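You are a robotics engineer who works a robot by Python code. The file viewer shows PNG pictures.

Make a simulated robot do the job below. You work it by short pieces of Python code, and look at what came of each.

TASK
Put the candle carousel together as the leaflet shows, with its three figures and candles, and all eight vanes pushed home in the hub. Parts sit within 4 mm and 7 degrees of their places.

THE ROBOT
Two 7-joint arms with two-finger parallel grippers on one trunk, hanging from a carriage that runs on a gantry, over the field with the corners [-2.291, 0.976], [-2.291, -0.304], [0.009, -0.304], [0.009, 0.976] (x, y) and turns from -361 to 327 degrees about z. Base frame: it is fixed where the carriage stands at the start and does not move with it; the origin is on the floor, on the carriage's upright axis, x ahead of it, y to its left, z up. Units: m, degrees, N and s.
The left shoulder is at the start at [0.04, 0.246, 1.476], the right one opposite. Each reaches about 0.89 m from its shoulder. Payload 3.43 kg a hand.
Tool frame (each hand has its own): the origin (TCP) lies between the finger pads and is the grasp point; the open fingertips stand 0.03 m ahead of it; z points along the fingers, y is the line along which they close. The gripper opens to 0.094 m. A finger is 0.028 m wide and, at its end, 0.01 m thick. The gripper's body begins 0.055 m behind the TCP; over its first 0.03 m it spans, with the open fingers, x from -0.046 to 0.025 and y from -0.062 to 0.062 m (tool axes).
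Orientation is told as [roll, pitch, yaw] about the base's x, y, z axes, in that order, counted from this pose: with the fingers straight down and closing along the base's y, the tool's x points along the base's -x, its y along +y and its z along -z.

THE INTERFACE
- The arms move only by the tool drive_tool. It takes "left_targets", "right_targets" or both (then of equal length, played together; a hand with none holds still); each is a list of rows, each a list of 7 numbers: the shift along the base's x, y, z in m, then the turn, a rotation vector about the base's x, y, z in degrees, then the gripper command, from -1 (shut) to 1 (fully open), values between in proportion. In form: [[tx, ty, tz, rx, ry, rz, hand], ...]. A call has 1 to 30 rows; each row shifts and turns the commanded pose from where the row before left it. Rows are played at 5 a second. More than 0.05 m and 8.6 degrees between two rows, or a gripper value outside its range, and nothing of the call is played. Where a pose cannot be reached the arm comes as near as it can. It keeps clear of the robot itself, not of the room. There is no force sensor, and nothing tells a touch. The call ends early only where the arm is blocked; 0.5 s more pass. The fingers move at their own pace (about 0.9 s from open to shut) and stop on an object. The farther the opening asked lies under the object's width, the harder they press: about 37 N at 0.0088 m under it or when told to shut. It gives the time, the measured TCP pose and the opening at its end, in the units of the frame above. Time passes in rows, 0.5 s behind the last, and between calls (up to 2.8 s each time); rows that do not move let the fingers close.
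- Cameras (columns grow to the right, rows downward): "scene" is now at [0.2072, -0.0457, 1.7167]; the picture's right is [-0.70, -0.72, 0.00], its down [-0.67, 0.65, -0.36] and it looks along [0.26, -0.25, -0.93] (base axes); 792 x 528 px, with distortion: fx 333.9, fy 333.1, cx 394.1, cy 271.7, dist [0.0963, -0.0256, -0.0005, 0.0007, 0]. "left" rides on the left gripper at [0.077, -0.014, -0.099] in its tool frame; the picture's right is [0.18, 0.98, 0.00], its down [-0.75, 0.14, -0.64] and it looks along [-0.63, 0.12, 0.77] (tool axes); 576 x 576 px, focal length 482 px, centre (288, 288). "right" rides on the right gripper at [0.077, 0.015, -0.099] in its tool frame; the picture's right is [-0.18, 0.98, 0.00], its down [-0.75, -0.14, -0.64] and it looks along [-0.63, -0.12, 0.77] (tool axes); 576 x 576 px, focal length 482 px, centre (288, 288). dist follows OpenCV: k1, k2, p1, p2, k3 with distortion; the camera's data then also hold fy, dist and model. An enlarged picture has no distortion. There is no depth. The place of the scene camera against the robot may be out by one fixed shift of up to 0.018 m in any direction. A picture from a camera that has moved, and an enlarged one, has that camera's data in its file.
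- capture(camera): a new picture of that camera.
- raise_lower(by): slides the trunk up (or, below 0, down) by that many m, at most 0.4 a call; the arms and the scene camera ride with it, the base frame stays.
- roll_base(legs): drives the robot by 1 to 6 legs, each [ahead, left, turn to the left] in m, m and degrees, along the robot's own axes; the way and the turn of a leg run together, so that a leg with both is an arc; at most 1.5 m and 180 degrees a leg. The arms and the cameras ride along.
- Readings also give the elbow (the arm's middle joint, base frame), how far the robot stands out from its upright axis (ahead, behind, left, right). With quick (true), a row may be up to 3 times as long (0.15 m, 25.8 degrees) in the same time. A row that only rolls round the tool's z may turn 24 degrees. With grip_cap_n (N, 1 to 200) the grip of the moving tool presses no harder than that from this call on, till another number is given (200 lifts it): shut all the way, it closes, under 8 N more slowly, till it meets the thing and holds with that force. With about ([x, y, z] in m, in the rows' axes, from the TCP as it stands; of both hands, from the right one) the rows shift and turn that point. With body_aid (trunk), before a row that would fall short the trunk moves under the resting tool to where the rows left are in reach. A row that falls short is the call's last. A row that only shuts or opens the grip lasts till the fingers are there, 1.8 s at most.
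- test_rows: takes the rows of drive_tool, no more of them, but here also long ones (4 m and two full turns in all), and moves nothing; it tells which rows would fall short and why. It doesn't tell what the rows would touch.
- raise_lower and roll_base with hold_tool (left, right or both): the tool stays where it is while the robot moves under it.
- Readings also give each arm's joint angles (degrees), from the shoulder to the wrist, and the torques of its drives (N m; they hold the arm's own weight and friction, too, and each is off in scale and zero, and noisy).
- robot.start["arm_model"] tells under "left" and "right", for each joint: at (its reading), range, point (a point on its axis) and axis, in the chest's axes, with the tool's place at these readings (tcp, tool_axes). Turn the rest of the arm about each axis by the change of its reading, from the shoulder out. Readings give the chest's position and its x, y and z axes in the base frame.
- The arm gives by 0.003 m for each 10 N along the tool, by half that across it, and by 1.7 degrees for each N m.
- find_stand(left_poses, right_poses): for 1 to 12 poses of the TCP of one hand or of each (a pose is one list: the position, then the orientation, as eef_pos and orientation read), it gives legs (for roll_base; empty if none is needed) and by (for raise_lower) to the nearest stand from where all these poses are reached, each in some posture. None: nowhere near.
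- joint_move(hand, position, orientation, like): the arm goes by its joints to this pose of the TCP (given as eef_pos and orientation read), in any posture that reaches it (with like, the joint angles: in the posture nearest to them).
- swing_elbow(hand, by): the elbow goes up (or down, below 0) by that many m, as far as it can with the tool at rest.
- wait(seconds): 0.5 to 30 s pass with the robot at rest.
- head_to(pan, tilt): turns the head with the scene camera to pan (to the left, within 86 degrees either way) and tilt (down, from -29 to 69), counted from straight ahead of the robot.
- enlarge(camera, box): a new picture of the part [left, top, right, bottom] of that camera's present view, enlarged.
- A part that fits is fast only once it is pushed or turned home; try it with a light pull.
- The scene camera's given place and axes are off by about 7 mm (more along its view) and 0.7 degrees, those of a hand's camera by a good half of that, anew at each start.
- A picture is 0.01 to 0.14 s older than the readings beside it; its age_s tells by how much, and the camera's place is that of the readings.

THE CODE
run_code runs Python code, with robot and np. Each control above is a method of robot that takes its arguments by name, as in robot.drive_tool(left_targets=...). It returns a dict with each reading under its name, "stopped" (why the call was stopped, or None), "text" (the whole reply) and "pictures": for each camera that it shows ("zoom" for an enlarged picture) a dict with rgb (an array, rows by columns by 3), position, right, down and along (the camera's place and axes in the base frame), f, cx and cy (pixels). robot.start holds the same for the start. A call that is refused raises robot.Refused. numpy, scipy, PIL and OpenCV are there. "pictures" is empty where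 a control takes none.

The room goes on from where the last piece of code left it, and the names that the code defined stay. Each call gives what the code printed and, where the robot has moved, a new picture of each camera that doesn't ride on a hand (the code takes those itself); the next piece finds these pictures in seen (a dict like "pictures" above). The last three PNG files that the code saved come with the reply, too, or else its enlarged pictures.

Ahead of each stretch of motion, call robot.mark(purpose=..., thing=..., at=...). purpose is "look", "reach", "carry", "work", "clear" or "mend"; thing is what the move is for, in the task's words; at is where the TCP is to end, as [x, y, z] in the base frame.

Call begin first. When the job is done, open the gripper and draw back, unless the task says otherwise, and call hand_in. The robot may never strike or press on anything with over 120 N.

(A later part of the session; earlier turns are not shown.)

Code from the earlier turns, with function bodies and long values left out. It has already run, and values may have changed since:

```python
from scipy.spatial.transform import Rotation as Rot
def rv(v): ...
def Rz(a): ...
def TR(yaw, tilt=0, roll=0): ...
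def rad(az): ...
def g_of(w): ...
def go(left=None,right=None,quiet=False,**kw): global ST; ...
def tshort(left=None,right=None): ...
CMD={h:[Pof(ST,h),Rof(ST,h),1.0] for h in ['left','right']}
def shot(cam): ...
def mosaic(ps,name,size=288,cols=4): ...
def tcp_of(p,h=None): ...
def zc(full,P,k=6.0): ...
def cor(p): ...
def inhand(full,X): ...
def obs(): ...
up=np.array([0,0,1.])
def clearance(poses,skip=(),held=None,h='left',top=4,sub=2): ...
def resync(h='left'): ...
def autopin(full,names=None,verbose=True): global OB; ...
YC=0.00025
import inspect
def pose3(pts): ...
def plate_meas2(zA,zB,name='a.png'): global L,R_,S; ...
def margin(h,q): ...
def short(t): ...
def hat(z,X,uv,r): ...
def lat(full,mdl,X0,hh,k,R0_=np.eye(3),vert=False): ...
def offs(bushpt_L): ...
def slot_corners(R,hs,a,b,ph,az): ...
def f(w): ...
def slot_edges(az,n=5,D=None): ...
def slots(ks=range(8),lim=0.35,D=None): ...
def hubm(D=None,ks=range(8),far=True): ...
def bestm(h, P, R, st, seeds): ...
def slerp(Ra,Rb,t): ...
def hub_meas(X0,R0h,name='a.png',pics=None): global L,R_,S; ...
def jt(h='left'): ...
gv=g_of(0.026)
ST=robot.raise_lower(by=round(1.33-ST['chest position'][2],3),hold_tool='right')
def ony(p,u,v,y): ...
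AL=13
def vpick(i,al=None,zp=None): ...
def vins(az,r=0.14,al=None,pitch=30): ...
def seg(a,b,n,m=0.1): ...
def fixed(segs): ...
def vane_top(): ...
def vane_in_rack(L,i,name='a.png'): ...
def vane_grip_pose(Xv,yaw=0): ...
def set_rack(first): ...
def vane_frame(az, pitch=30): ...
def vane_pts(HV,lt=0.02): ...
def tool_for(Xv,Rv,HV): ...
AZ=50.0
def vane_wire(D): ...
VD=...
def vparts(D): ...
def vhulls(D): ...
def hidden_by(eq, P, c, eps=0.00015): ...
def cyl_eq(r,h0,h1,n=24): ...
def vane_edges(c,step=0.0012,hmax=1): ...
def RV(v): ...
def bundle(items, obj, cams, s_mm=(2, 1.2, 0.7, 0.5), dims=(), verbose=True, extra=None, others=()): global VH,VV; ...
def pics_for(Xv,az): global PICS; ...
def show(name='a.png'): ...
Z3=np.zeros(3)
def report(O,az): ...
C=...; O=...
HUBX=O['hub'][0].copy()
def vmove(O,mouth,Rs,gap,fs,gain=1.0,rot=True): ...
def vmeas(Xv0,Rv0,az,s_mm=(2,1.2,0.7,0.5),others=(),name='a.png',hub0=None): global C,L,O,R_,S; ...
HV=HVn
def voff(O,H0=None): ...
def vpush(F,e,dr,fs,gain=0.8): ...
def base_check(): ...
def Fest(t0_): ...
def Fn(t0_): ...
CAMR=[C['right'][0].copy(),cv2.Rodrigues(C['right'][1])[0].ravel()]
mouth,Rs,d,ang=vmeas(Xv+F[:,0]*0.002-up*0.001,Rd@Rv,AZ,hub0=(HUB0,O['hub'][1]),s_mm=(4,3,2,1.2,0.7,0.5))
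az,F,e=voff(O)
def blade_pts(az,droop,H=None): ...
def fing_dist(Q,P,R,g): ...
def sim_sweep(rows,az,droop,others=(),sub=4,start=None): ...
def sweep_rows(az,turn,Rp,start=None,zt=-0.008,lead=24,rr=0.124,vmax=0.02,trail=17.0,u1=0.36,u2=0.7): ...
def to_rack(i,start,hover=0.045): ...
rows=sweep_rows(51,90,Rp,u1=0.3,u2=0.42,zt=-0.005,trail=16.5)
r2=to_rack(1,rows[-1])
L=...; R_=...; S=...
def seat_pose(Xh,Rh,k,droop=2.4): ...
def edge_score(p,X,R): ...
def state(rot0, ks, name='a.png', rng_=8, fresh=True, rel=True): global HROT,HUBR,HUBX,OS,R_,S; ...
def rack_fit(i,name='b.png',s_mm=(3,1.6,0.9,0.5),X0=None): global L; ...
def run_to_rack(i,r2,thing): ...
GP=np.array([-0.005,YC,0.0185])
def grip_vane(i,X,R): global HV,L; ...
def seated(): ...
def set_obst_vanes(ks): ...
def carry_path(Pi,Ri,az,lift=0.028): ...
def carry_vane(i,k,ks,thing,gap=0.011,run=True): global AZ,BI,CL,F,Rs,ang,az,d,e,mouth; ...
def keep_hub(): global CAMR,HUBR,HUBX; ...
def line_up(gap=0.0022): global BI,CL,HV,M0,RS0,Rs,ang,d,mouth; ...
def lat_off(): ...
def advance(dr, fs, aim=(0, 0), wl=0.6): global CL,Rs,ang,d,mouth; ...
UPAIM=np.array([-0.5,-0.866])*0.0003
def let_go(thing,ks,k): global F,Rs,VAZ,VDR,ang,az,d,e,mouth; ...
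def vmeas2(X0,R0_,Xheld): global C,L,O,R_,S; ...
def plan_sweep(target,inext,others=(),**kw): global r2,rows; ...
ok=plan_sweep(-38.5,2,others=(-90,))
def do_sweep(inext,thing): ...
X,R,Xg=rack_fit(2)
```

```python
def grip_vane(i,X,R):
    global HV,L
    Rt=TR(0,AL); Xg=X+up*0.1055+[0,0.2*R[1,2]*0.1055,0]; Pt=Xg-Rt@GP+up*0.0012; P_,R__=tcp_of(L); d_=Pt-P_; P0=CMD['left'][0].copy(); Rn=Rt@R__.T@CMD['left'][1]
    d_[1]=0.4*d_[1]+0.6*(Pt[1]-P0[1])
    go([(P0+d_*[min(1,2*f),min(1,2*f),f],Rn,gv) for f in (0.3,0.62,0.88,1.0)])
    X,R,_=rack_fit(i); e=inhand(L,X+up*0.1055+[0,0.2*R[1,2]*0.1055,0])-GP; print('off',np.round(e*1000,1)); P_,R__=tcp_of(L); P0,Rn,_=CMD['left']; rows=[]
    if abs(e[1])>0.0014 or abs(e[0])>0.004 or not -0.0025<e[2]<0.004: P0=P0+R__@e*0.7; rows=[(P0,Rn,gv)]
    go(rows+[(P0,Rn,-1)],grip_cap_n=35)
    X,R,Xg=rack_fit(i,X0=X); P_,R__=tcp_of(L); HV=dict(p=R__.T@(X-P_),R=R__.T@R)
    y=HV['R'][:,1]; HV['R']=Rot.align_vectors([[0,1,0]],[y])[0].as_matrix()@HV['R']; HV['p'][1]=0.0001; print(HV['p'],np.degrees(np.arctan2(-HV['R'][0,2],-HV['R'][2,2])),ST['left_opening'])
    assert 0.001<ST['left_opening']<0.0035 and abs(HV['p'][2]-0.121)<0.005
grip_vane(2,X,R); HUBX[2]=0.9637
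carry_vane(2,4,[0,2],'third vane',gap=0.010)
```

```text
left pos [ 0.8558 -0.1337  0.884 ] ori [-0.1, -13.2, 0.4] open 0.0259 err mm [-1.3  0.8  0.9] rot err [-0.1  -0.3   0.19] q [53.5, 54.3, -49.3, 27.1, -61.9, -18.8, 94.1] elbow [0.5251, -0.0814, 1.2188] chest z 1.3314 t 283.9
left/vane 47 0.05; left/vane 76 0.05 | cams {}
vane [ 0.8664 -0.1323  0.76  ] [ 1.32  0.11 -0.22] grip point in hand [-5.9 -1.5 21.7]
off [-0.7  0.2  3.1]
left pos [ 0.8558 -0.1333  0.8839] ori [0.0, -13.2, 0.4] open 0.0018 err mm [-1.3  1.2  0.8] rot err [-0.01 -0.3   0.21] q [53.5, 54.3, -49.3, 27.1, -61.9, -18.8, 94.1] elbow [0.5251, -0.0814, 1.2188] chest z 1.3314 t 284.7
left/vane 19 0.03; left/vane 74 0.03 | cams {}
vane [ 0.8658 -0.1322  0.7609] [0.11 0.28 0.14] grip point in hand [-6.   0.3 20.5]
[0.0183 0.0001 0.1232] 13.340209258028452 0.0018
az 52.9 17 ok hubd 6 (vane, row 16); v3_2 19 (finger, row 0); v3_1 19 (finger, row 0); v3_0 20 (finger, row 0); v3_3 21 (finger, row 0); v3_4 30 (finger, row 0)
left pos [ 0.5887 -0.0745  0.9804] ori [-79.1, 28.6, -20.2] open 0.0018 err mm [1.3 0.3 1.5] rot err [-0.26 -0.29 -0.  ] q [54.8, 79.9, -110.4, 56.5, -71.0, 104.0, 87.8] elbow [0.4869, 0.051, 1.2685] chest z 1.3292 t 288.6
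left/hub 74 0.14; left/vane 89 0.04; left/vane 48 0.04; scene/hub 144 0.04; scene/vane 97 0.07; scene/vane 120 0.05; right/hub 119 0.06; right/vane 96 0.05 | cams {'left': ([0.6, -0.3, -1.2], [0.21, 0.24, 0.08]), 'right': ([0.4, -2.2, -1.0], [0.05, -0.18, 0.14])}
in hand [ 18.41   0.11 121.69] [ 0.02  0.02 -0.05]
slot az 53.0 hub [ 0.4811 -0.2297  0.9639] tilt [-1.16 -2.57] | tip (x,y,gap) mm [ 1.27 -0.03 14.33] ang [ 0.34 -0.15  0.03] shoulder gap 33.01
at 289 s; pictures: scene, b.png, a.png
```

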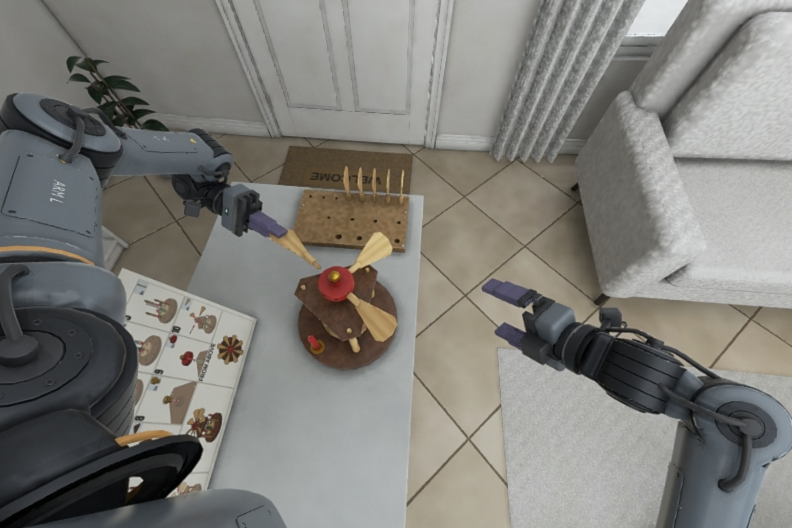

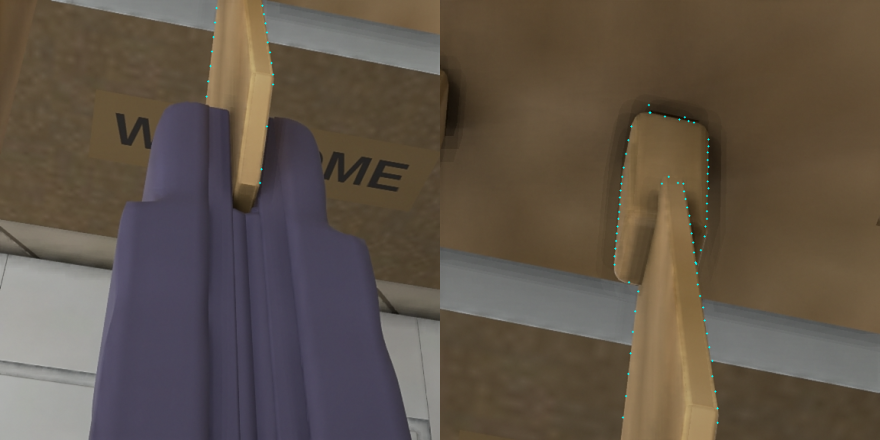

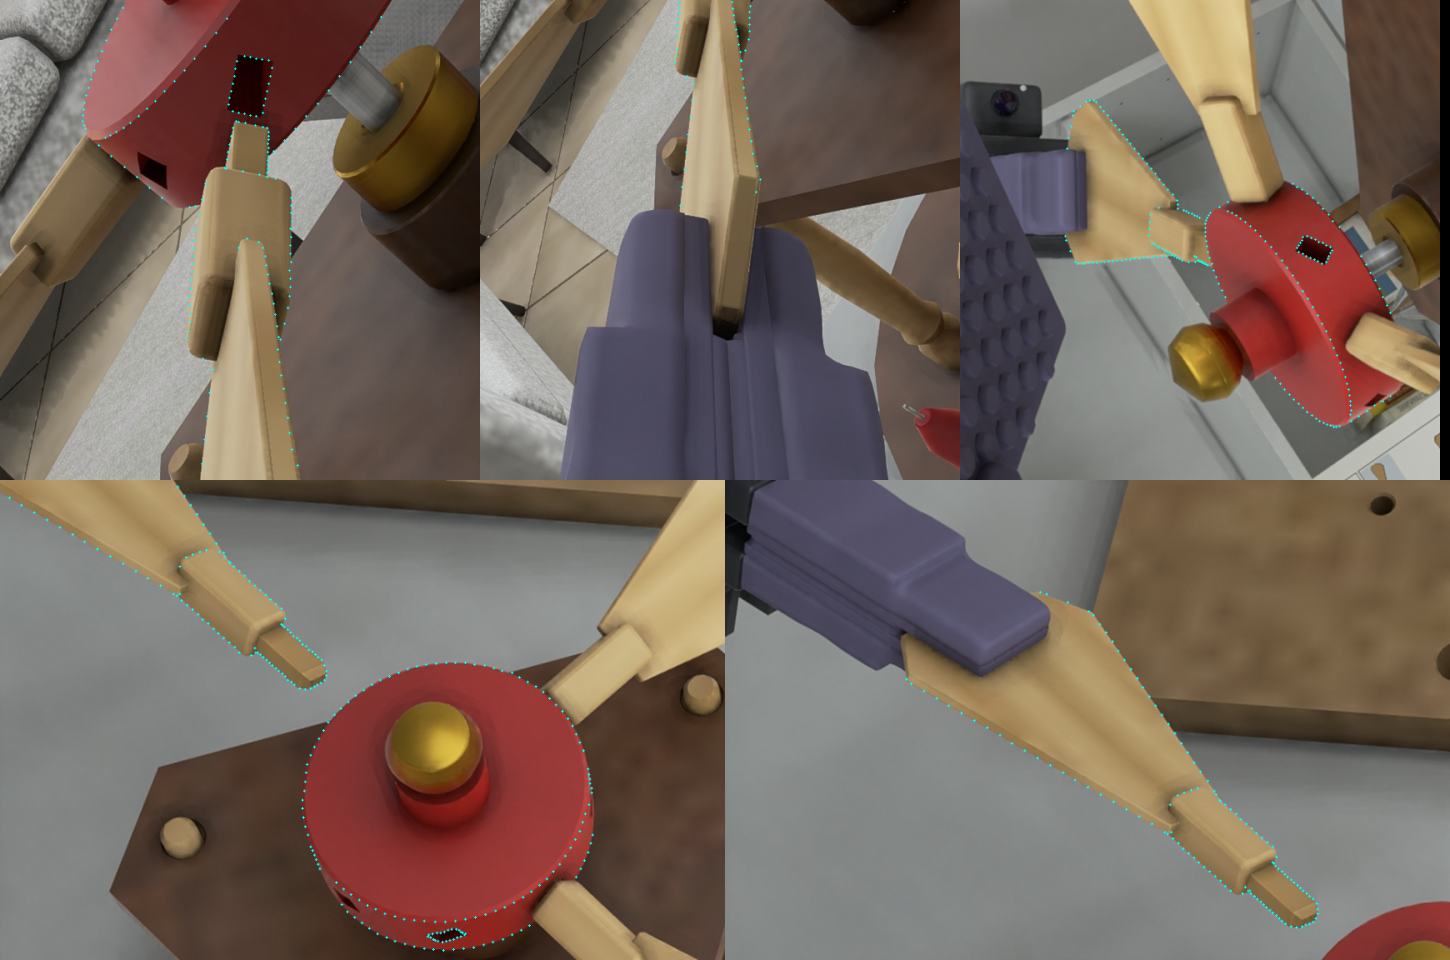

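```python
def insert_start(thing):
    line_up(0.0026)
    if abs(d[0])<0.0016 and abs(d[1])<0.0013 and d[2]>0.0003:
        robot.mark(purpose='work',thing=thing,at=[float(x) for x in CMD['left'][0]-RS0[:,2]*0.021])
        advance(d[2]+0.005,((1,0.15),(1,0.4),(1,0.75),(1,1)))
insert_start('third vane')
```

```text
left pos [ 0.5818 -0.0851  0.9789] ori [-79.1, 28.6, -20.2] open 0.0018 err mm [ 2.3 -1.6 -0.1] rot err [-0.26 -0.29 -0.  ] q [49.1, 79.9, -102.3, 57.6, -76.0, 101.5, 84.3] elbow [0.4846, 0.0543, 1.2672] chest z 1.3311 t 289.5
left/hub 66 0.10; left/vane 87 0.04; left/vane 44 0.04; scene/hub 144 0.05; scene/vane 90 0.07; scene/vane 111 0.07; right/hub 119 0.06; right/vane 79 0.05 | cams {'left': ([0.4, -0.1, -0.6], [0.34, 0.18, 0.22]), 'right': ([0.6, -2.1, -1.0], [0.05, -0.18, 0.14])}
in hand [ 18.42   0.09 121.57] [-0.03  0.12 -0.05]
slot az 53.0 hub [ 0.4812 -0.2297  0.9639] tilt [-1.09 -2.52] | tip (x,y,gap) mm [ 1.68 -0.31  2.61] ang [ 0.44 -0.24 -0.01] shoulder gap 21.29
at 290 s; pictures: scene, a.png
```

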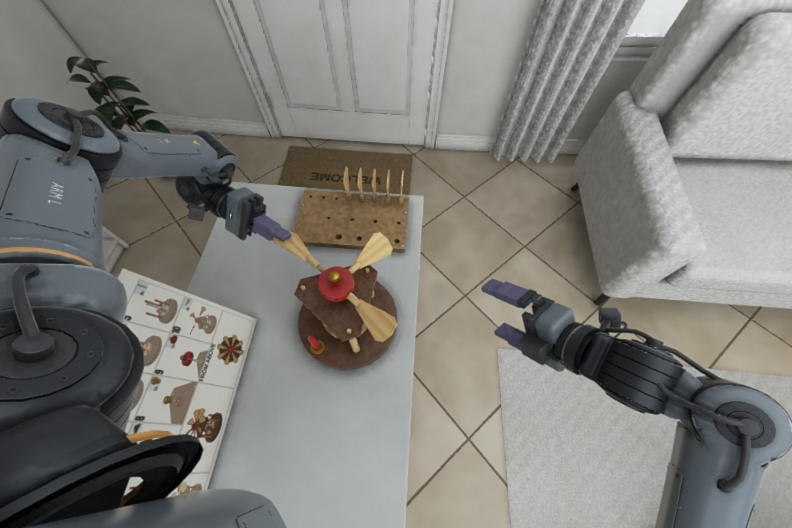

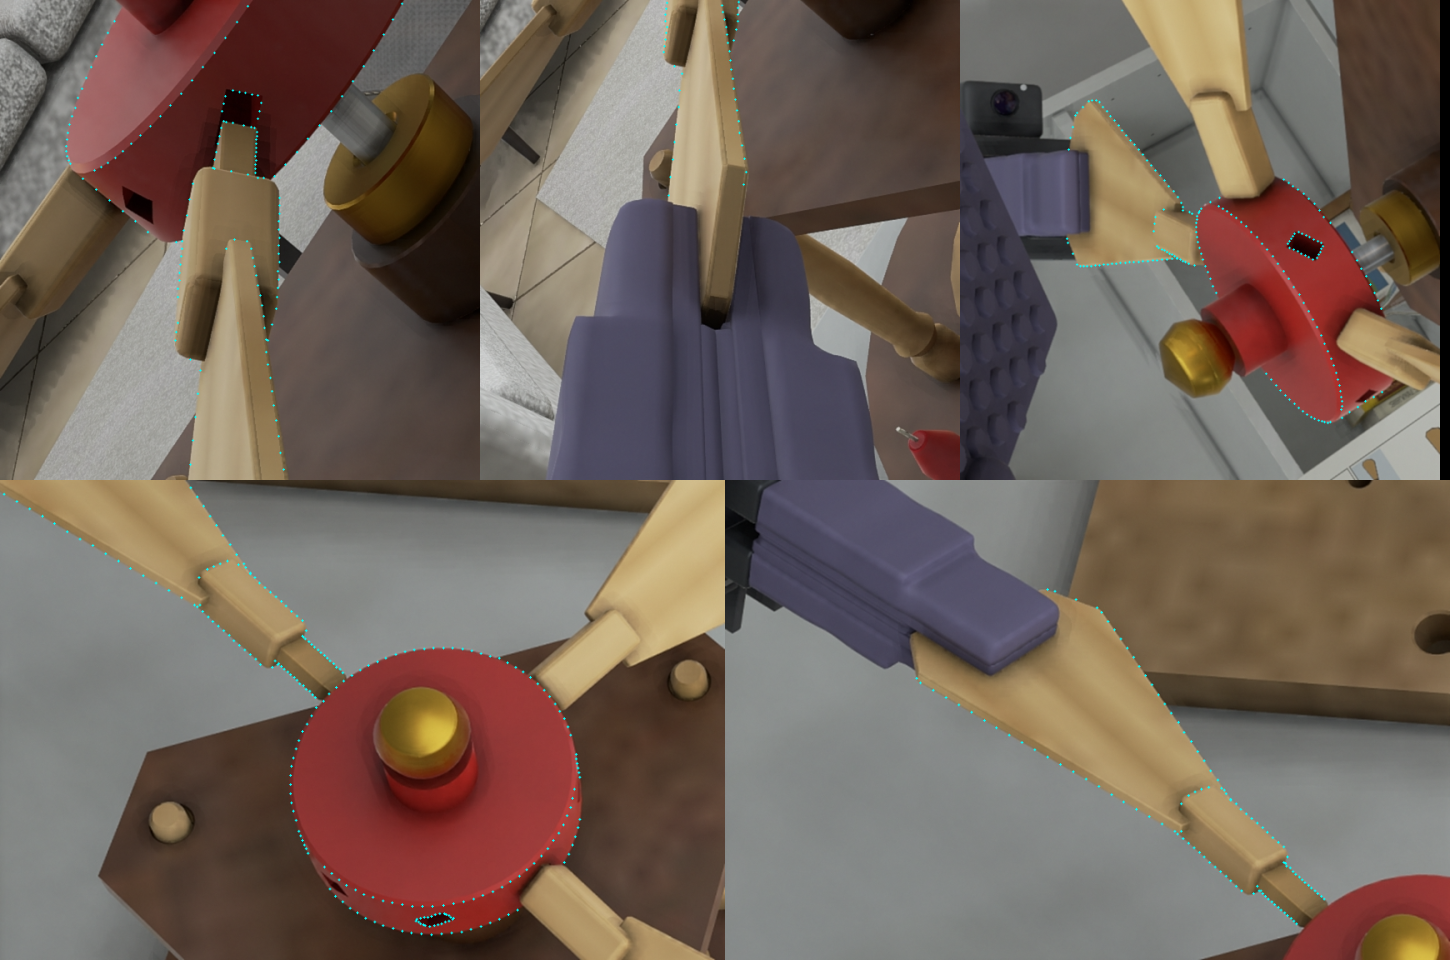

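```python
robot.mark(purpose='work',thing='third vane',at=[float(x) for x in CMD['left'][0]-RS0[:,2]*0.022])
advance(d[2]+0.0045,((1,0.08),(1,0.3),(1,0.7),(1,1)),wl=0.8)
```

```text
steer [-1.34  0.25]
[0.5755, -0.09, 0.9794] [5.74, 18.86, 5.64, -1.94, -0.48, 0.97, -0.02]
left/hub 67 0.09; left/vane 74 0.05; left/vane 33 0.05; scene/hub 145 0.04; scene/vane 77 0.06; scene/vane 97 0.05; right/hub 126 0.07; right/vane 73 0.06 | cams {'left': ([0.5, 0.1, -1.1], [0.39, 0.13, 0.29]), 'right': ([0.5, -2.0, -1.0], [0.05, -0.18, 0.14])}
in hand [ 18.42   0.13 122.01] [-0.05  0.2   0.03]
slot az 54.5 hub [ 0.4812 -0.2298  0.9639] tilt [-0.19 -2.83] | tip (x,y,gap) mm [-0.12 -0.03 -6.03] ang [ 1.41  1.02 -0.81] shoulder gap 12.64
tip off -0.62 0.43 hub shift [ 0.11 -0.04 -0.06]
at 291 s; pictures: scene, a.png
```

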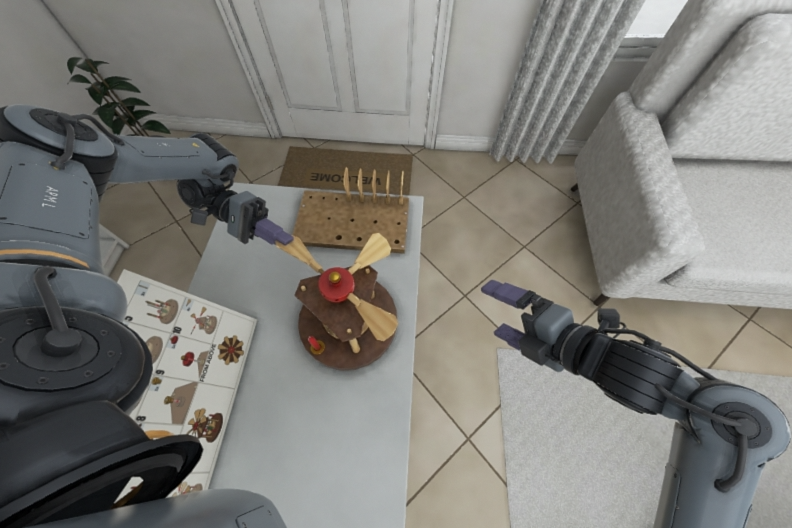

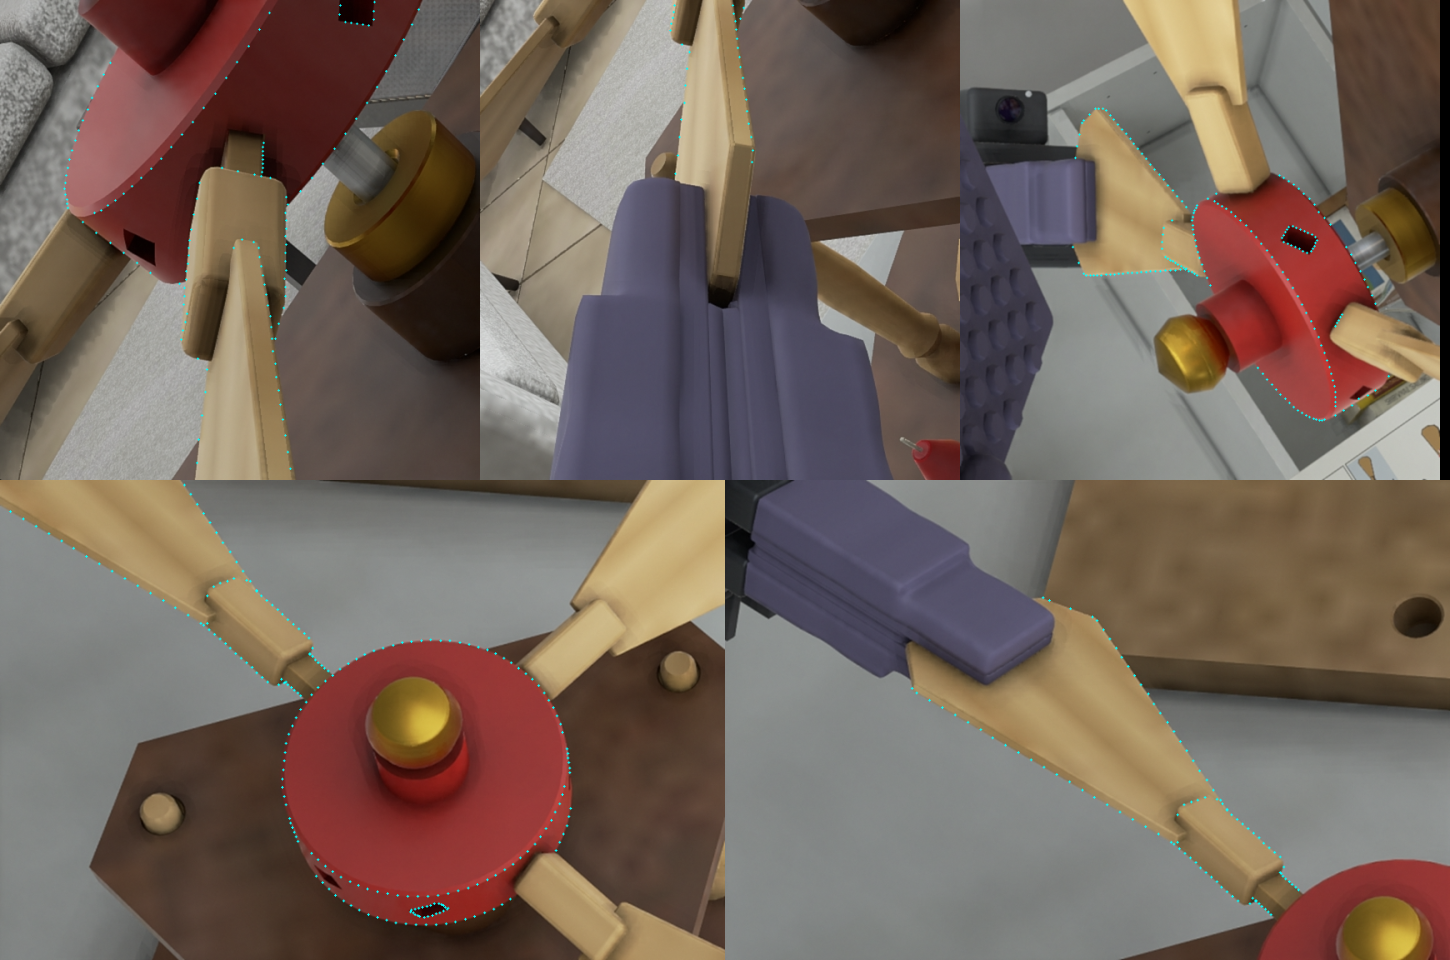

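```python
FS=((0.7,0.15),(1,0.4),(1,0.65),(1,0.85),(1,0.95),(1,1))
advance(d[2]+VD['lt']+0.0012,FS,aim=UPAIM)
```

```text
steer [ 0.42 -0.56]
[0.5673, -0.1009, 0.9776] [5.65, 21.12, 6.6, -1.64, -0.71, 0.92, -0.12]
left/hub 78 0.06; left/vane 62 0.06; left/vane 46 0.05; scene/hub 143 0.04; scene/vane 59 0.05; scene/vane 75 0.05; right/hub 126 0.07; right/vane 68 0.06 | cams {'left': ([-0.5, -0.5, 0.4], [0.31, -0.02, 0.36]), 'right': ([0.4, -2.2, -1.0], [0.05, -0.18, 0.13])}
in hand [ 18.37  -0.01 121.56] [-0.22  0.38 -0.  ]
slot az 52.2 hub [ 0.4806 -0.23    0.9639] tilt [ 0.7 -2.6] | tip (x,y,gap) mm [  0.14   0.03 -18.37] ang [ 0.81 -1.32 -1.54] shoulder gap 0.30
tip off 0.25 0.34 hub shift [-0.23  0.16 -0.55]
at 292 s; pictures: scene, a.png
```

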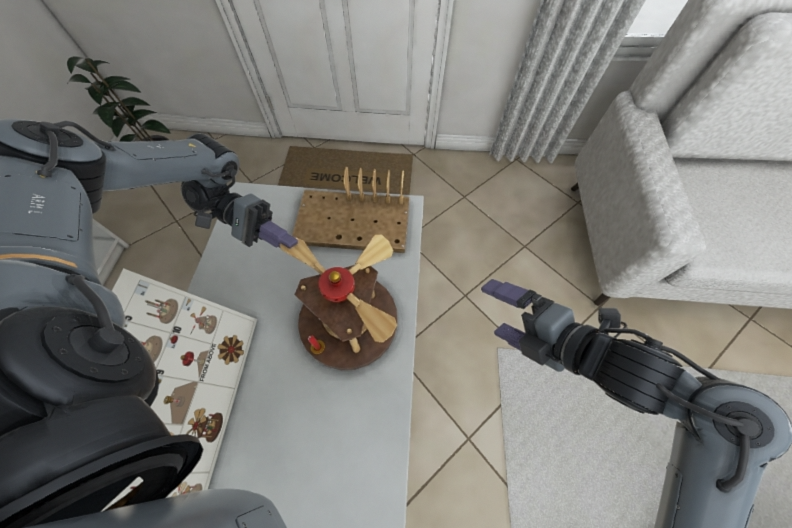

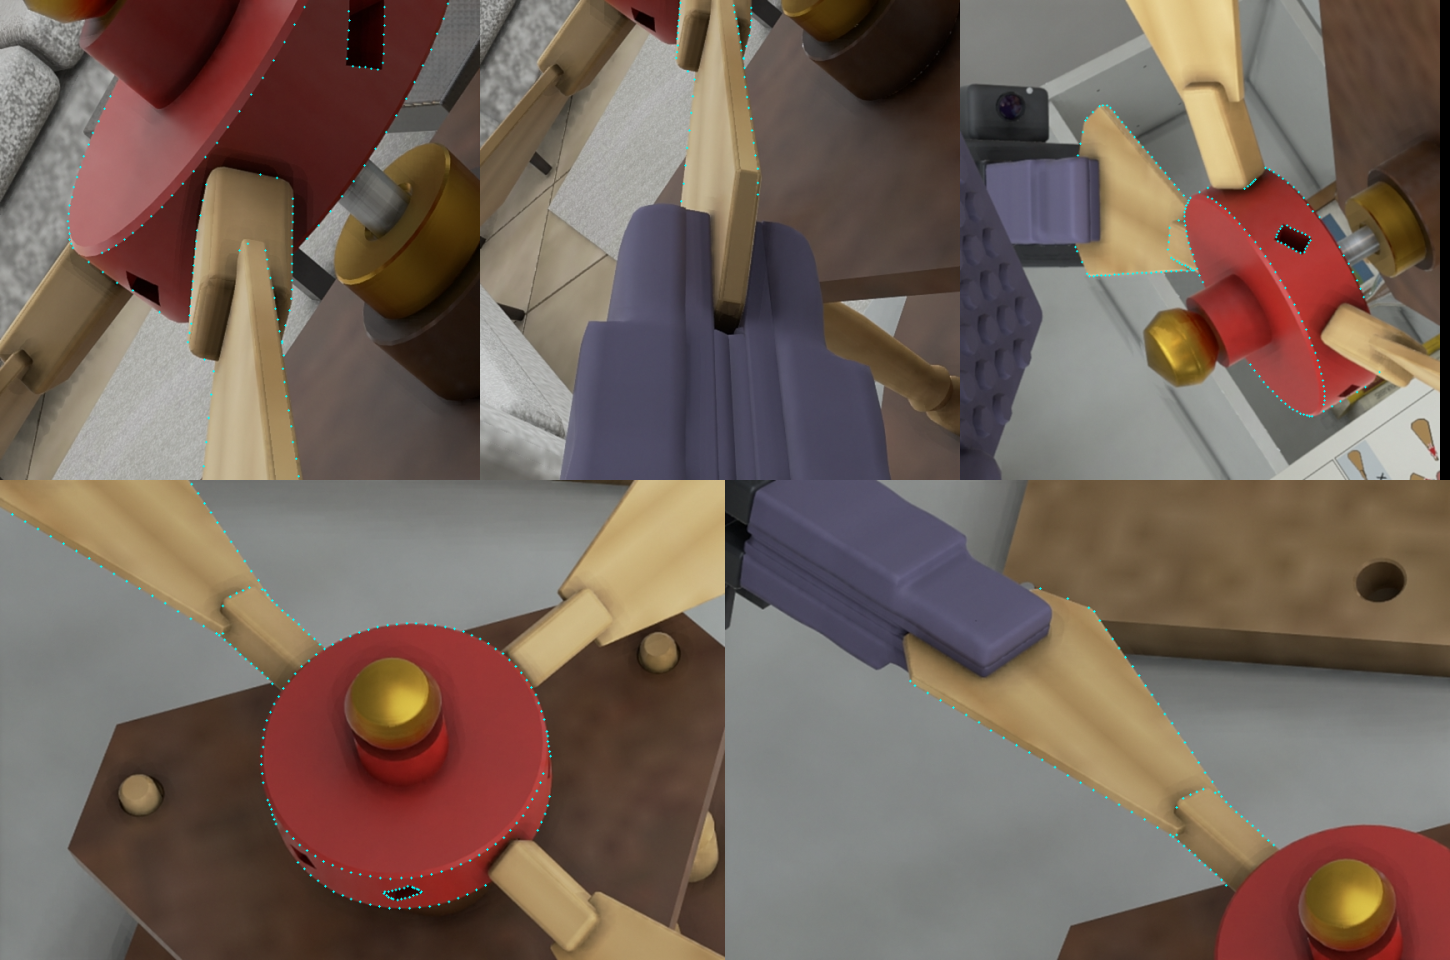

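```python
exec(inspect.getsource(let_go).replace("g_of(0.03)","g_of(0.038)").replace("np.arange(0,6.1,0.5)","np.arange(0,7.6,0.5)"))
let_go('third vane',[0,2],4); ok=plan_sweep(-39.5,3,others=(-90,180))
```

```text
left/hub 81 0.07; left/vane 60 0.04; left/vane 63 0.03; scene/hub 143 0.05; scene/vane 58 0.05; scene/vane 79 0.04; right/hub 120 0.07; right/vane 63 0.05 | cams {'left': ([0.2, 0.1, 0.2], [0.31, 0.1, 0.32]), 'right': ([0.6, -2.2, -1.1], [0.03, -0.17, 0.14])}
slot az 52.3 hub [ 0.4812 -0.23    0.9636] tilt [ 0.96 -2.49] | tip (x,y,gap) mm [ -0.43  -0.46 -18.43] ang [-2.29  1.93  0.32] shoulder gap 0.22
vane az 51.9 elev -1.58 pitch 32.6 | tip r 15.36 t -0.48 z 0.93 | hub shift [-1.19 -0.71 -0.09]
20 8 end -41.897581022804 neighbour 117 [(np.float64(51.9), 9), (np.float64(51.9), 10), (np.float64(51.9), 22), (np.float64(51.9), 26), (np.float64(51.9), 24), (np.float64(51.9), 21), (np.float64(51.9), 4), (np.float64(47.9), 2), (np.float64(39.6), 2)] ok v3_2 22 (finger, row 27); v3_1 22 (finger, row 27); v4_2 25 (finger, row 27)
at 293 s; pictures: scene, a.png
```

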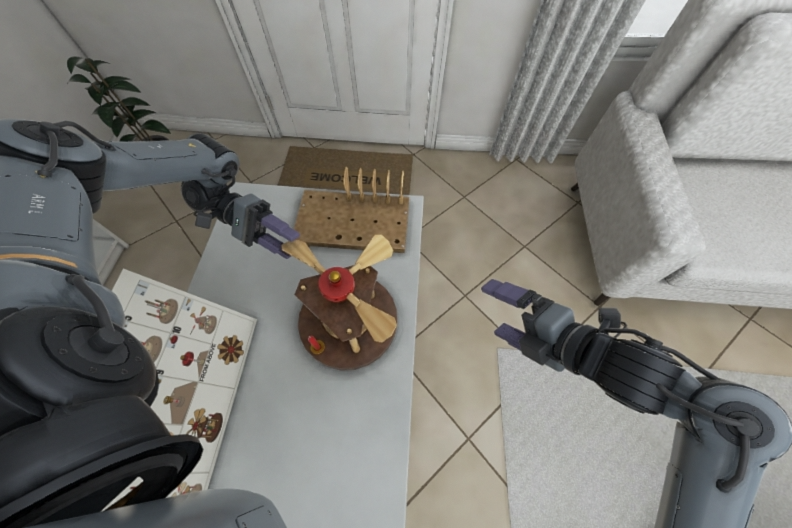

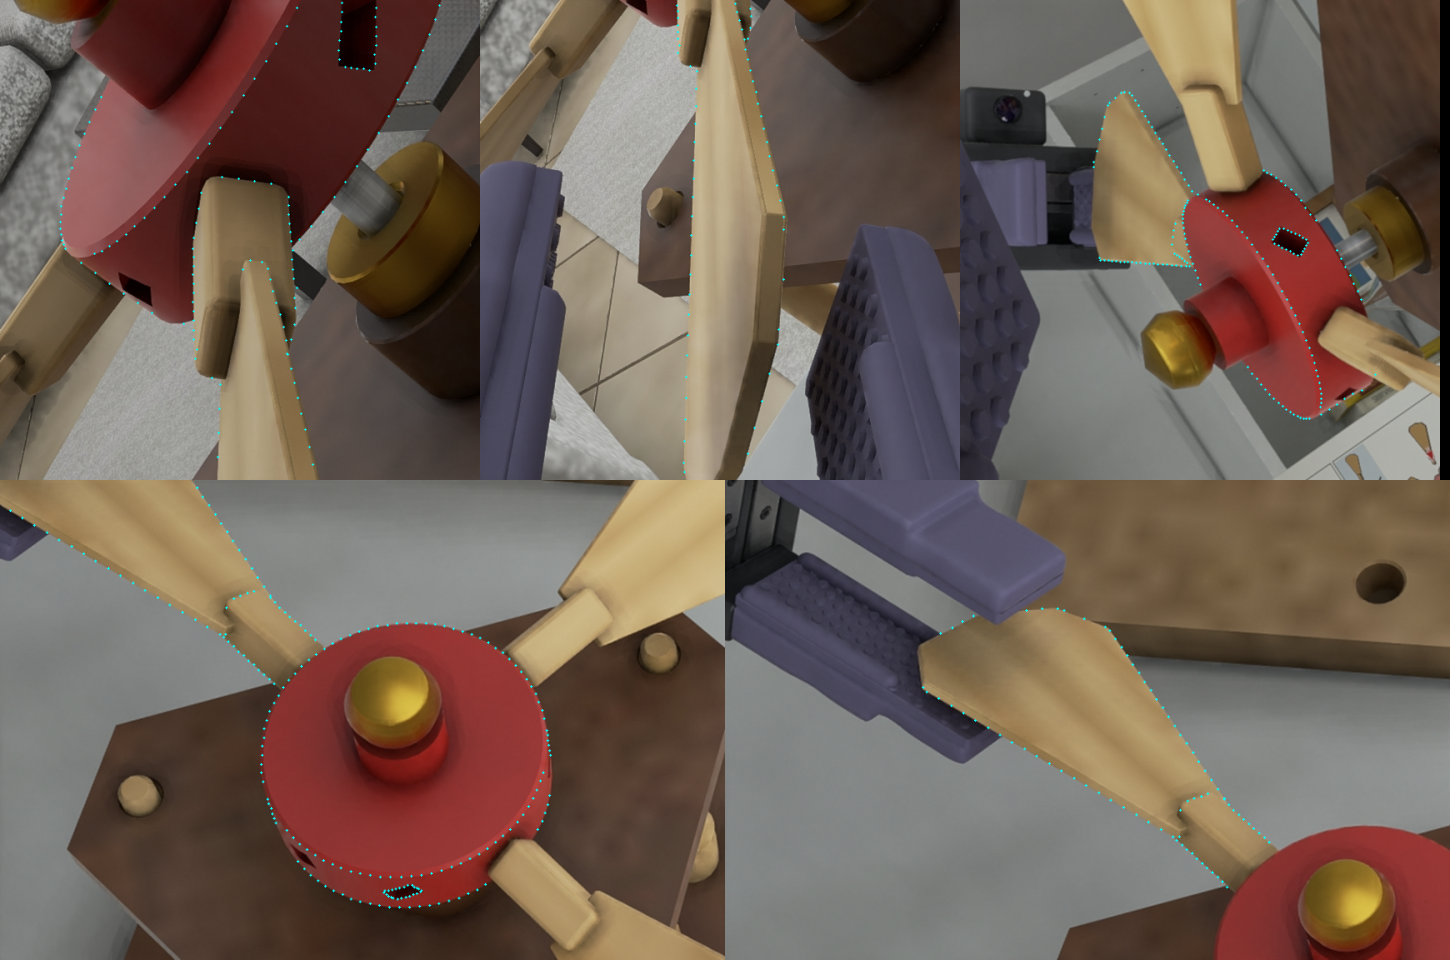

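```python
assert ok
do_sweep(3,'fourth vane')
state(141.5,[0,2,4]); X,R,Xg=rack_fit(3)
```

```text
left pos [ 0.5991 -0.2653  0.9802] ori [-42.5, 14.6, -3.7] open 0.0 err mm [-0.  -0.7  0.1] rot err [-0.04 -0.14  0.21] q [-18.4, 78.5, 2.7, 99.0, -52.5, 24.9, 144.6] elbow [0.45, 0.0954, 1.2628] chest z 1.3332 t 300.1
ok
left pos [ 0.8533 -0.177   0.9292] ori [0.0, -13.1, -0.1] open 0.0262 err mm [-3.6 -1.5  2. ] rot err [-0.  -0.1 -0.1] q [57.1, 56.1, -50.8, 37.0, -68.5, -22.7, 103.3] elbow [0.5286, -0.0758, 1.2338] chest z 1.3308 t 302.6
hub [ 0.4813 -0.2294  0.9624] rot 142.2 tilt [-2.54 -1.29]
  slot 0 az 142 gap 0.64 [-2.6  2.   0.4]
  slot 2 az 232 gap 0.74 [-2.2  1.7 -0. ]
  slot 4 az 322 gap 0.44 [-2.1  2.  -0.7]
left/vane 76 0.03; left/vane 86 0.04 | cams {}
vane [ 0.865 -0.172  0.76 ] [1.48 0.01 0.01] grip point in hand [ 2.   0.3 65.5]
at 303 s; pictures: scene, a.png, b.png
```

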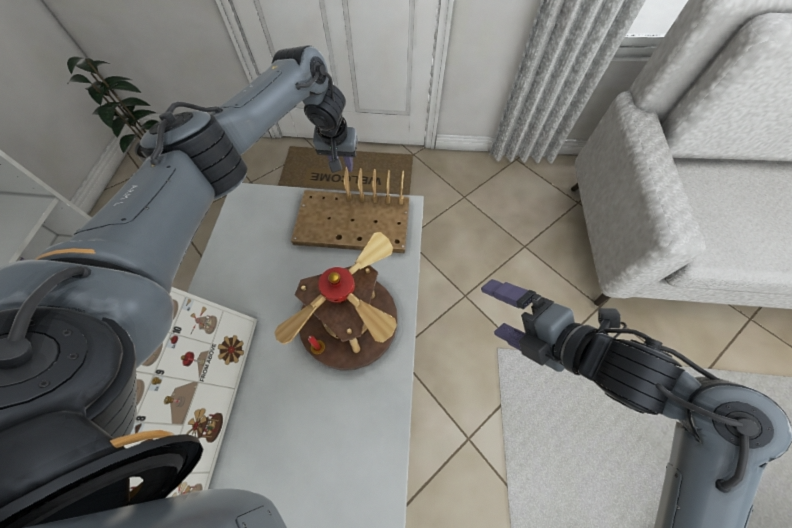

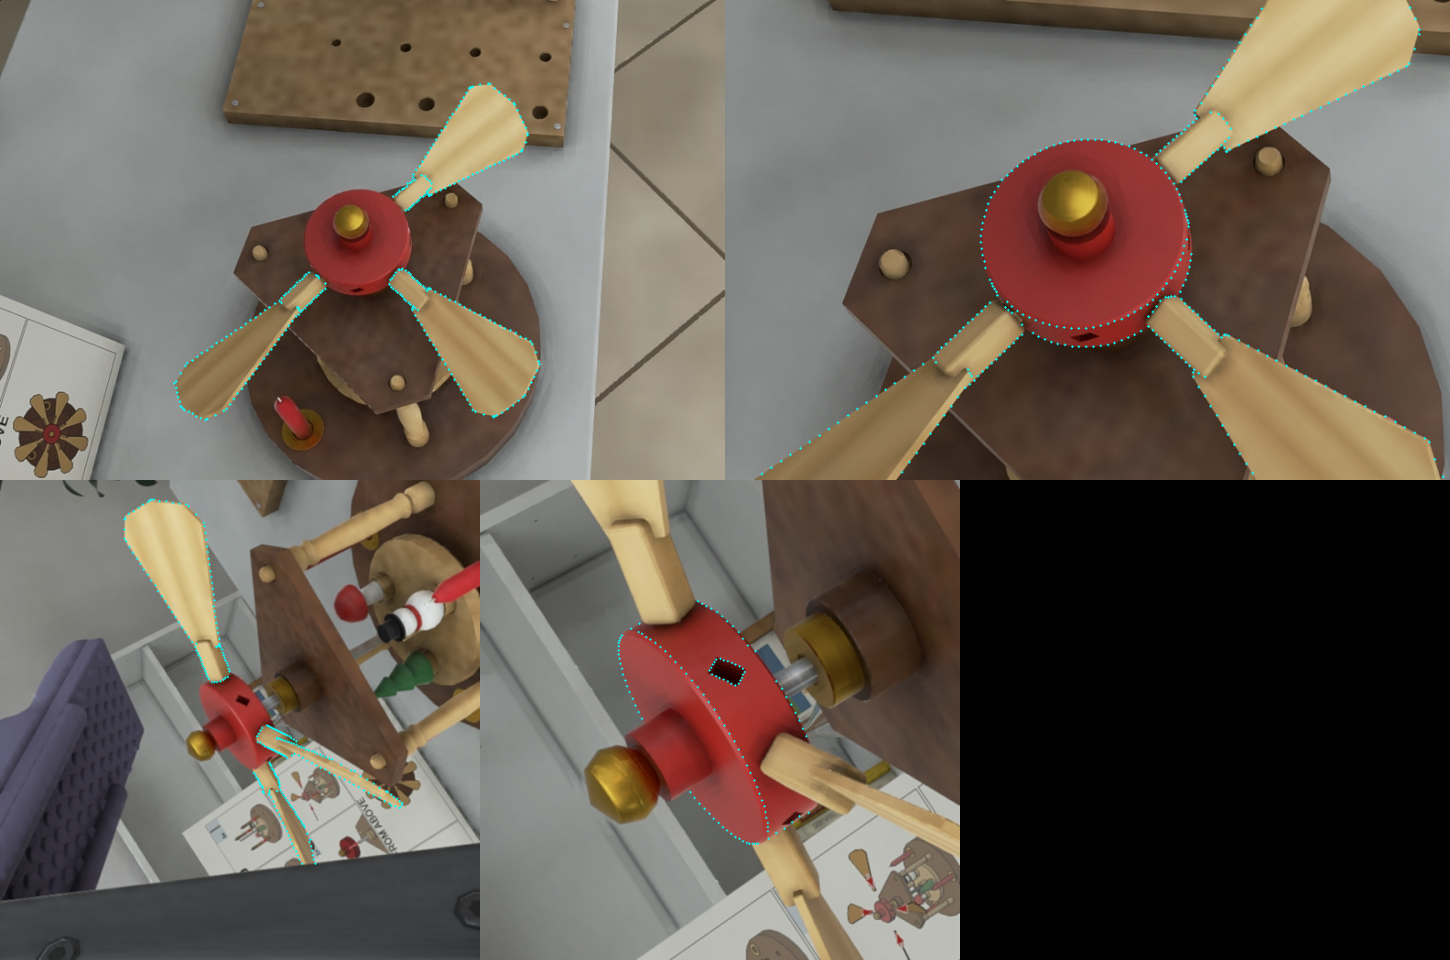

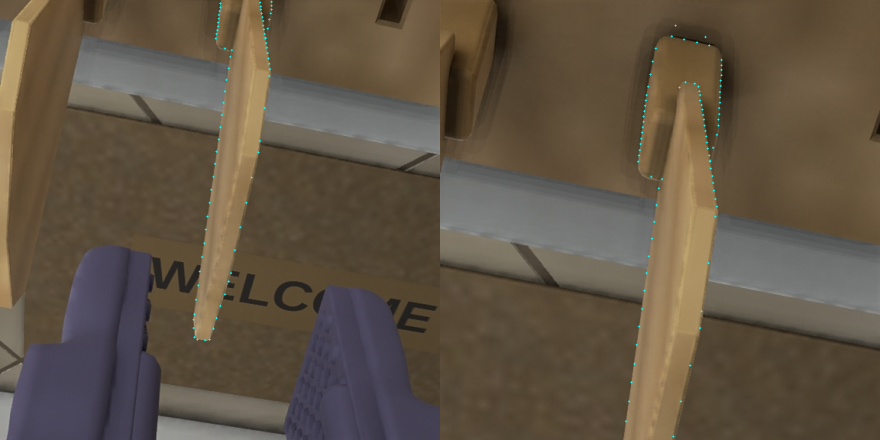

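```python
def line_up(gap=0.0022,bias=(0.0008,-0.0003)):
    global mouth,Rs,d,ang,HV,M0,RS0,BI,CL
    keep_hub(); P_,R__=tcp_of(L); dt,dR=C['left']; cpos=cor(L)['position']
    HV=dict(p=R__.T@(cpos+(O['vane'][0]-cpos-dt)@dR-P_),R=R__.T@dR.T@O['vane'][1])
    go(vmove(O,mouth-Rs[:,:2]@np.array(bias),Rs,gap,((0.7,0.4),(1,0.8),(1,1)),rot=np.abs(ang).max()>0.5))
    mouth,Rs,d,ang=vmeas(mouth+Rs[:,2]*(gap+VD['lt']),Rs,AZ,others=seated()); keep_hub(); M0,RS0=mouth.copy(),Rs.copy()
    BI=[0.0*d[:2],d[:2].copy()]; CL=np.zeros(2)
grip_vane(3,X,R); HUBX[2]=0.9637
carry_vane(3,6,[0,2,4],'fourth vane',gap=0.008)
```

```text
left pos [ 0.8585 -0.1743  0.8814] ori [0.0, -13.1, 0.0] open 0.0262 err mm [-2.1 -1.4  0.4] rot err [ 0.13 -0.12 -0.  ] q [58.4, 48.6, -52.8, 20.7, -60.8, -19.3, 93.2] elbow [0.5305, -0.1177, 1.2217] chest z 1.3308 t 303.9
left/vane 38 0.09; left/vane 49 0.11 | cams {}
vane [ 0.8673 -0.1761  0.7605] [ 0.06 -1.29  0.28] grip point in hand [-1.  -2.6 17.8]
off [ 1.7 -2.8 -0.1]
left pos [ 0.8586 -0.1769  0.8799] ori [0.0, -13.1, 0.0] open 0.0057 err mm [-0.8 -2.  -1. ] rot err [ 0.13 -0.12 -0.  ] q [58.2, 48.5, -52.8, 20.9, -60.7, -19.5, 93.4] elbow [0.527, -0.1183, 1.2211] chest z 1.3308 t 304.9
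left/vane 16 0.03; left/vane 76 0.03 | cams {}
vane [ 0.8655 -0.1741  0.7611] [ 1.01  0.17 -0.76] grip point in hand [-3.7  0.3 15.6]
[0.0206 0.0001 0.1183] 13.309768049515878 0.0057
Traceback (most recent call last):
  File "code230", line 8, in <module>
    grip_vane(3,X,R); HUBX[2]=0.9637
    ~~~~~~~~~^^^^^^^
  File "code224", line 11, in grip_vane
    assert 0.001<ST['left_opening']<0.0035 and abs(HV['p'][2]-0.121)<0.005
           ^^^^^^^^^^^^^^^^^^^^^^^^^^^^^^^^^^^^^^^^^^^^^^^^^^^^^^^^^^^^^^^
AssertionError
at 305 s; pictures: scene, b.png
```

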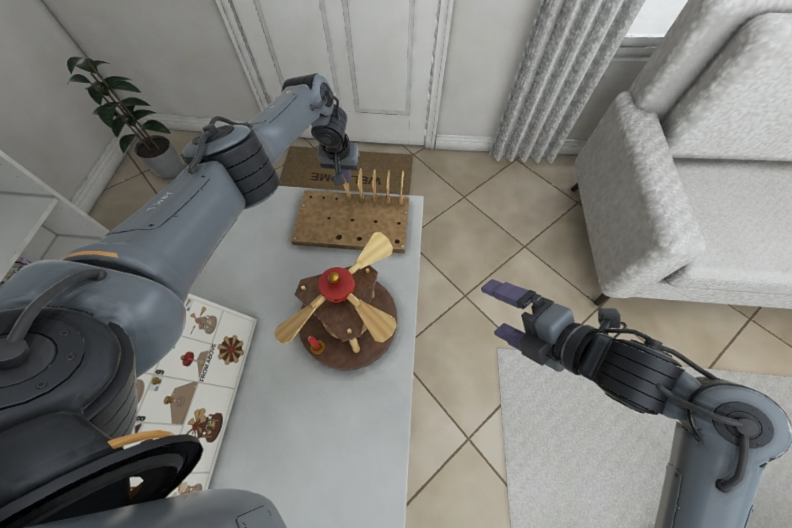

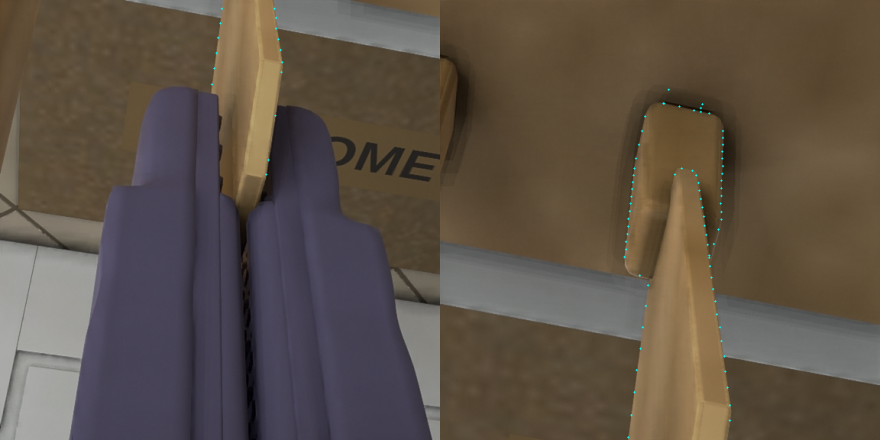

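```python
GP=np.array([-0.005,YC,0.0205])
def rack_fit(i,name='b.png',s_mm=(3,1.6,0.9,0.5),X0=None,leans=(0,0.75,1.5,-0.75,-1.5)):
    global L
    L=shot('left'); X0=np.array([0.866,-0.054-0.04*i,0.7605]) if X0 is None else X0
    z1=zc(L,X0+up*0.10,2.4); z2=zc(L,X0+up*0.02,3.5); items=[(z1,'vane'),(z2,'vane')]
    c=[(X0+[0,y,0],rv([a,0,0])) for y in np.arange(-0.004,0.0041,0.0005) for a in leans]; X0,R0_=c[int(np.argmax([edge_score(z1,*x)+edge_score(z2,*x) for x in c]))]
    O_,_=bundle(items,dict(vane=[X0,R0_,0.0012,0.015]),{},s_mm=s_mm[1:]); X,R=O_['vane']
    mosaic([z1,z2],name,440,2); Xg=X+R[:,2]*0.1055
    print('vane',np.round(X,4),np.round(np.degrees(Rot.from_matrix(R).as_rotvec()),2),'grip point in hand',np.round(inhand(L,Xg)*1000,1)); return X,R,Xg
def held_vane(i,X):
    global HV
    X,R,Xg=rack_fit(i,X0=X); P_,R__=tcp_of(L); HV=dict(p=R__.T@(X-P_),R=R__.T@R)
    y=HV['R'][:,1]; HV['R']=Rot.align_vectors([[0,1,0]],[y])[0].as_matrix()@HV['R']; HV['p'][1]=0.0001; print(HV['p'],np.degrees(np.arctan2(-HV['R'][0,2],-HV['R'][2,2])),ST['left_opening'])
    assert 0.001<ST['left_opening']<0.0035 and abs(HV['p'][2]-0.122)<0.005
def grip_vane(i,X,R):
    Rt=TR(0,AL); Xg=X+up*0.1055+[0,0.2*R[1,2]*0.1055,0]; Pt=Xg-Rt@GP+up*0.001; P_,R__=tcp_of(L); d_=Pt-P_; P0=CMD['left'][0].copy(); Rn=Rt@R__.T@CMD['left'][1]
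    d_[1]=0.4*d_[1]+0.6*(Pt[1]-P0[1])
    go([(P0+d_*[min(1,2*f),min(1,2*f),f],Rn,gv) for f in (0.3,0.62,0.88,1.0)])
    X,R,_=rack_fit(i); e=inhand(L,X+up*0.1055+[0,0.2*R[1,2]*0.1055,0])-GP; print('off',np.round(e*1000,1)); P_,R__=tcp_of(L); P0,Rn,_=CMD['left']; rows=[]
    if abs(e[1])>0.0014 or abs(e[0])>0.004 or not -0.0018<e[2]<0.004: P0=P0+R__@e*0.7; rows=[(P0,Rn,gv)]
    go(rows+[(P0,Rn,-1)],grip_cap_n=35); held_vane(i,X)
P0,Rn,_=CMD['left']; P1=P0+[-0.001,0.001,0.0045]; robot.mark(purpose='mend',thing='fourth vane',at=[float(x) for x in P1])
go([(P0,Rn,g_of(0.013)),(P1,Rn,g_of(0.013)),(P1,Rn,-1)],grip_cap_n=35); held_vane(3,np.array([0.8655,-0.1741,0.761]))
```

```text
left pos [ 0.8579 -0.1745  0.8838] ori [0.3, -13.1, -0.1] open 0.0019 err mm [-0.5 -0.6 -1.6] rot err [ 0.43 -0.12 -0.03] q [57.4, 50.0, -52.4, 24.1, -61.6, -20.1, 95.2] elbow [0.5298, -0.1081, 1.2201] chest z 1.3308 t 306.1
left/vane 18 0.04; left/vane 76 0.04 | cams {}
vane [ 0.8653 -0.1727  0.7622] [ 0.26  0.18 -0.16] grip point in hand [-4.1  0.3 19.7]
[0.0202 0.0001 0.1223] 13.353970593141318 0.0019
at 306 s; pictures: scene, b.png
```

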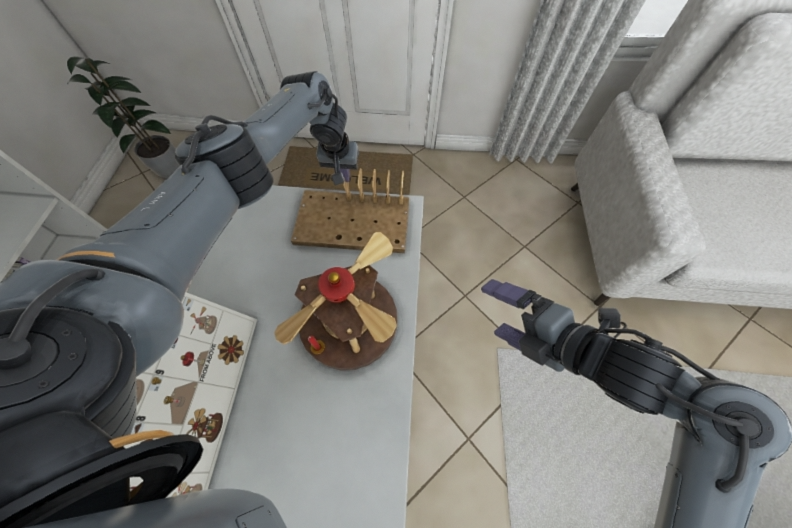

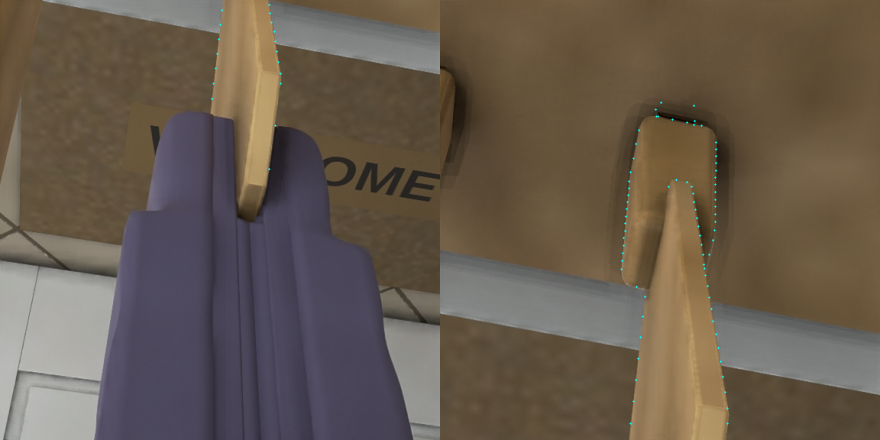

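```python
import inspect
HUBX[2]=0.9637
carry_vane(3,6,[0,2,4],'fourth vane',gap=0.008)
```

```text
az 52.2 17 ok hubd 4 (vane, row 16); v4_2 18 (finger, row 0); v4_1 18 (finger, row 0); v4_0 19 (finger, row 0); v4_3 20 (finger, row 0); knob 28 (vane, row 16)
left pos [ 0.591  -0.079   0.9793] ori [-80.4, 27.3, -21.4] open 0.0019 err mm [ 2.5 -0.5  3. ] rot err [-0.33  0.2   0.07] q [53.6, 79.2, -109.5, 55.7, -67.8, 105.0, 89.2] elbow [0.4866, 0.0484, 1.2656] chest z 1.3309 t 310.0
left/hub 96 0.11; left/vane 91 0.03; left/vane 53 0.04; scene/hub 117 0.04; scene/vane 96 0.05; scene/vane 122 0.05; right/hub 121 0.08; right/vane 101 0.07 | cams {'left': ([0.3, -0.6, -0.1], [0.13, 0.12, 0.12]), 'right': ([0.4, -2.2, -1.0], [0.06, -0.19, 0.12])}
in hand [ 20.17   0.12 120.97] [ 0.04 -0.   -0.02]
slot az 52.6 hub [ 0.4807 -0.2297  0.9639] tilt [-2.46 -1.02] | tip (x,y,gap) mm [ 1.64 -3.04 13.64] ang [0.16 0.26 0.26] shoulder gap 32.32
at 310 s; pictures: scene, a.png
```

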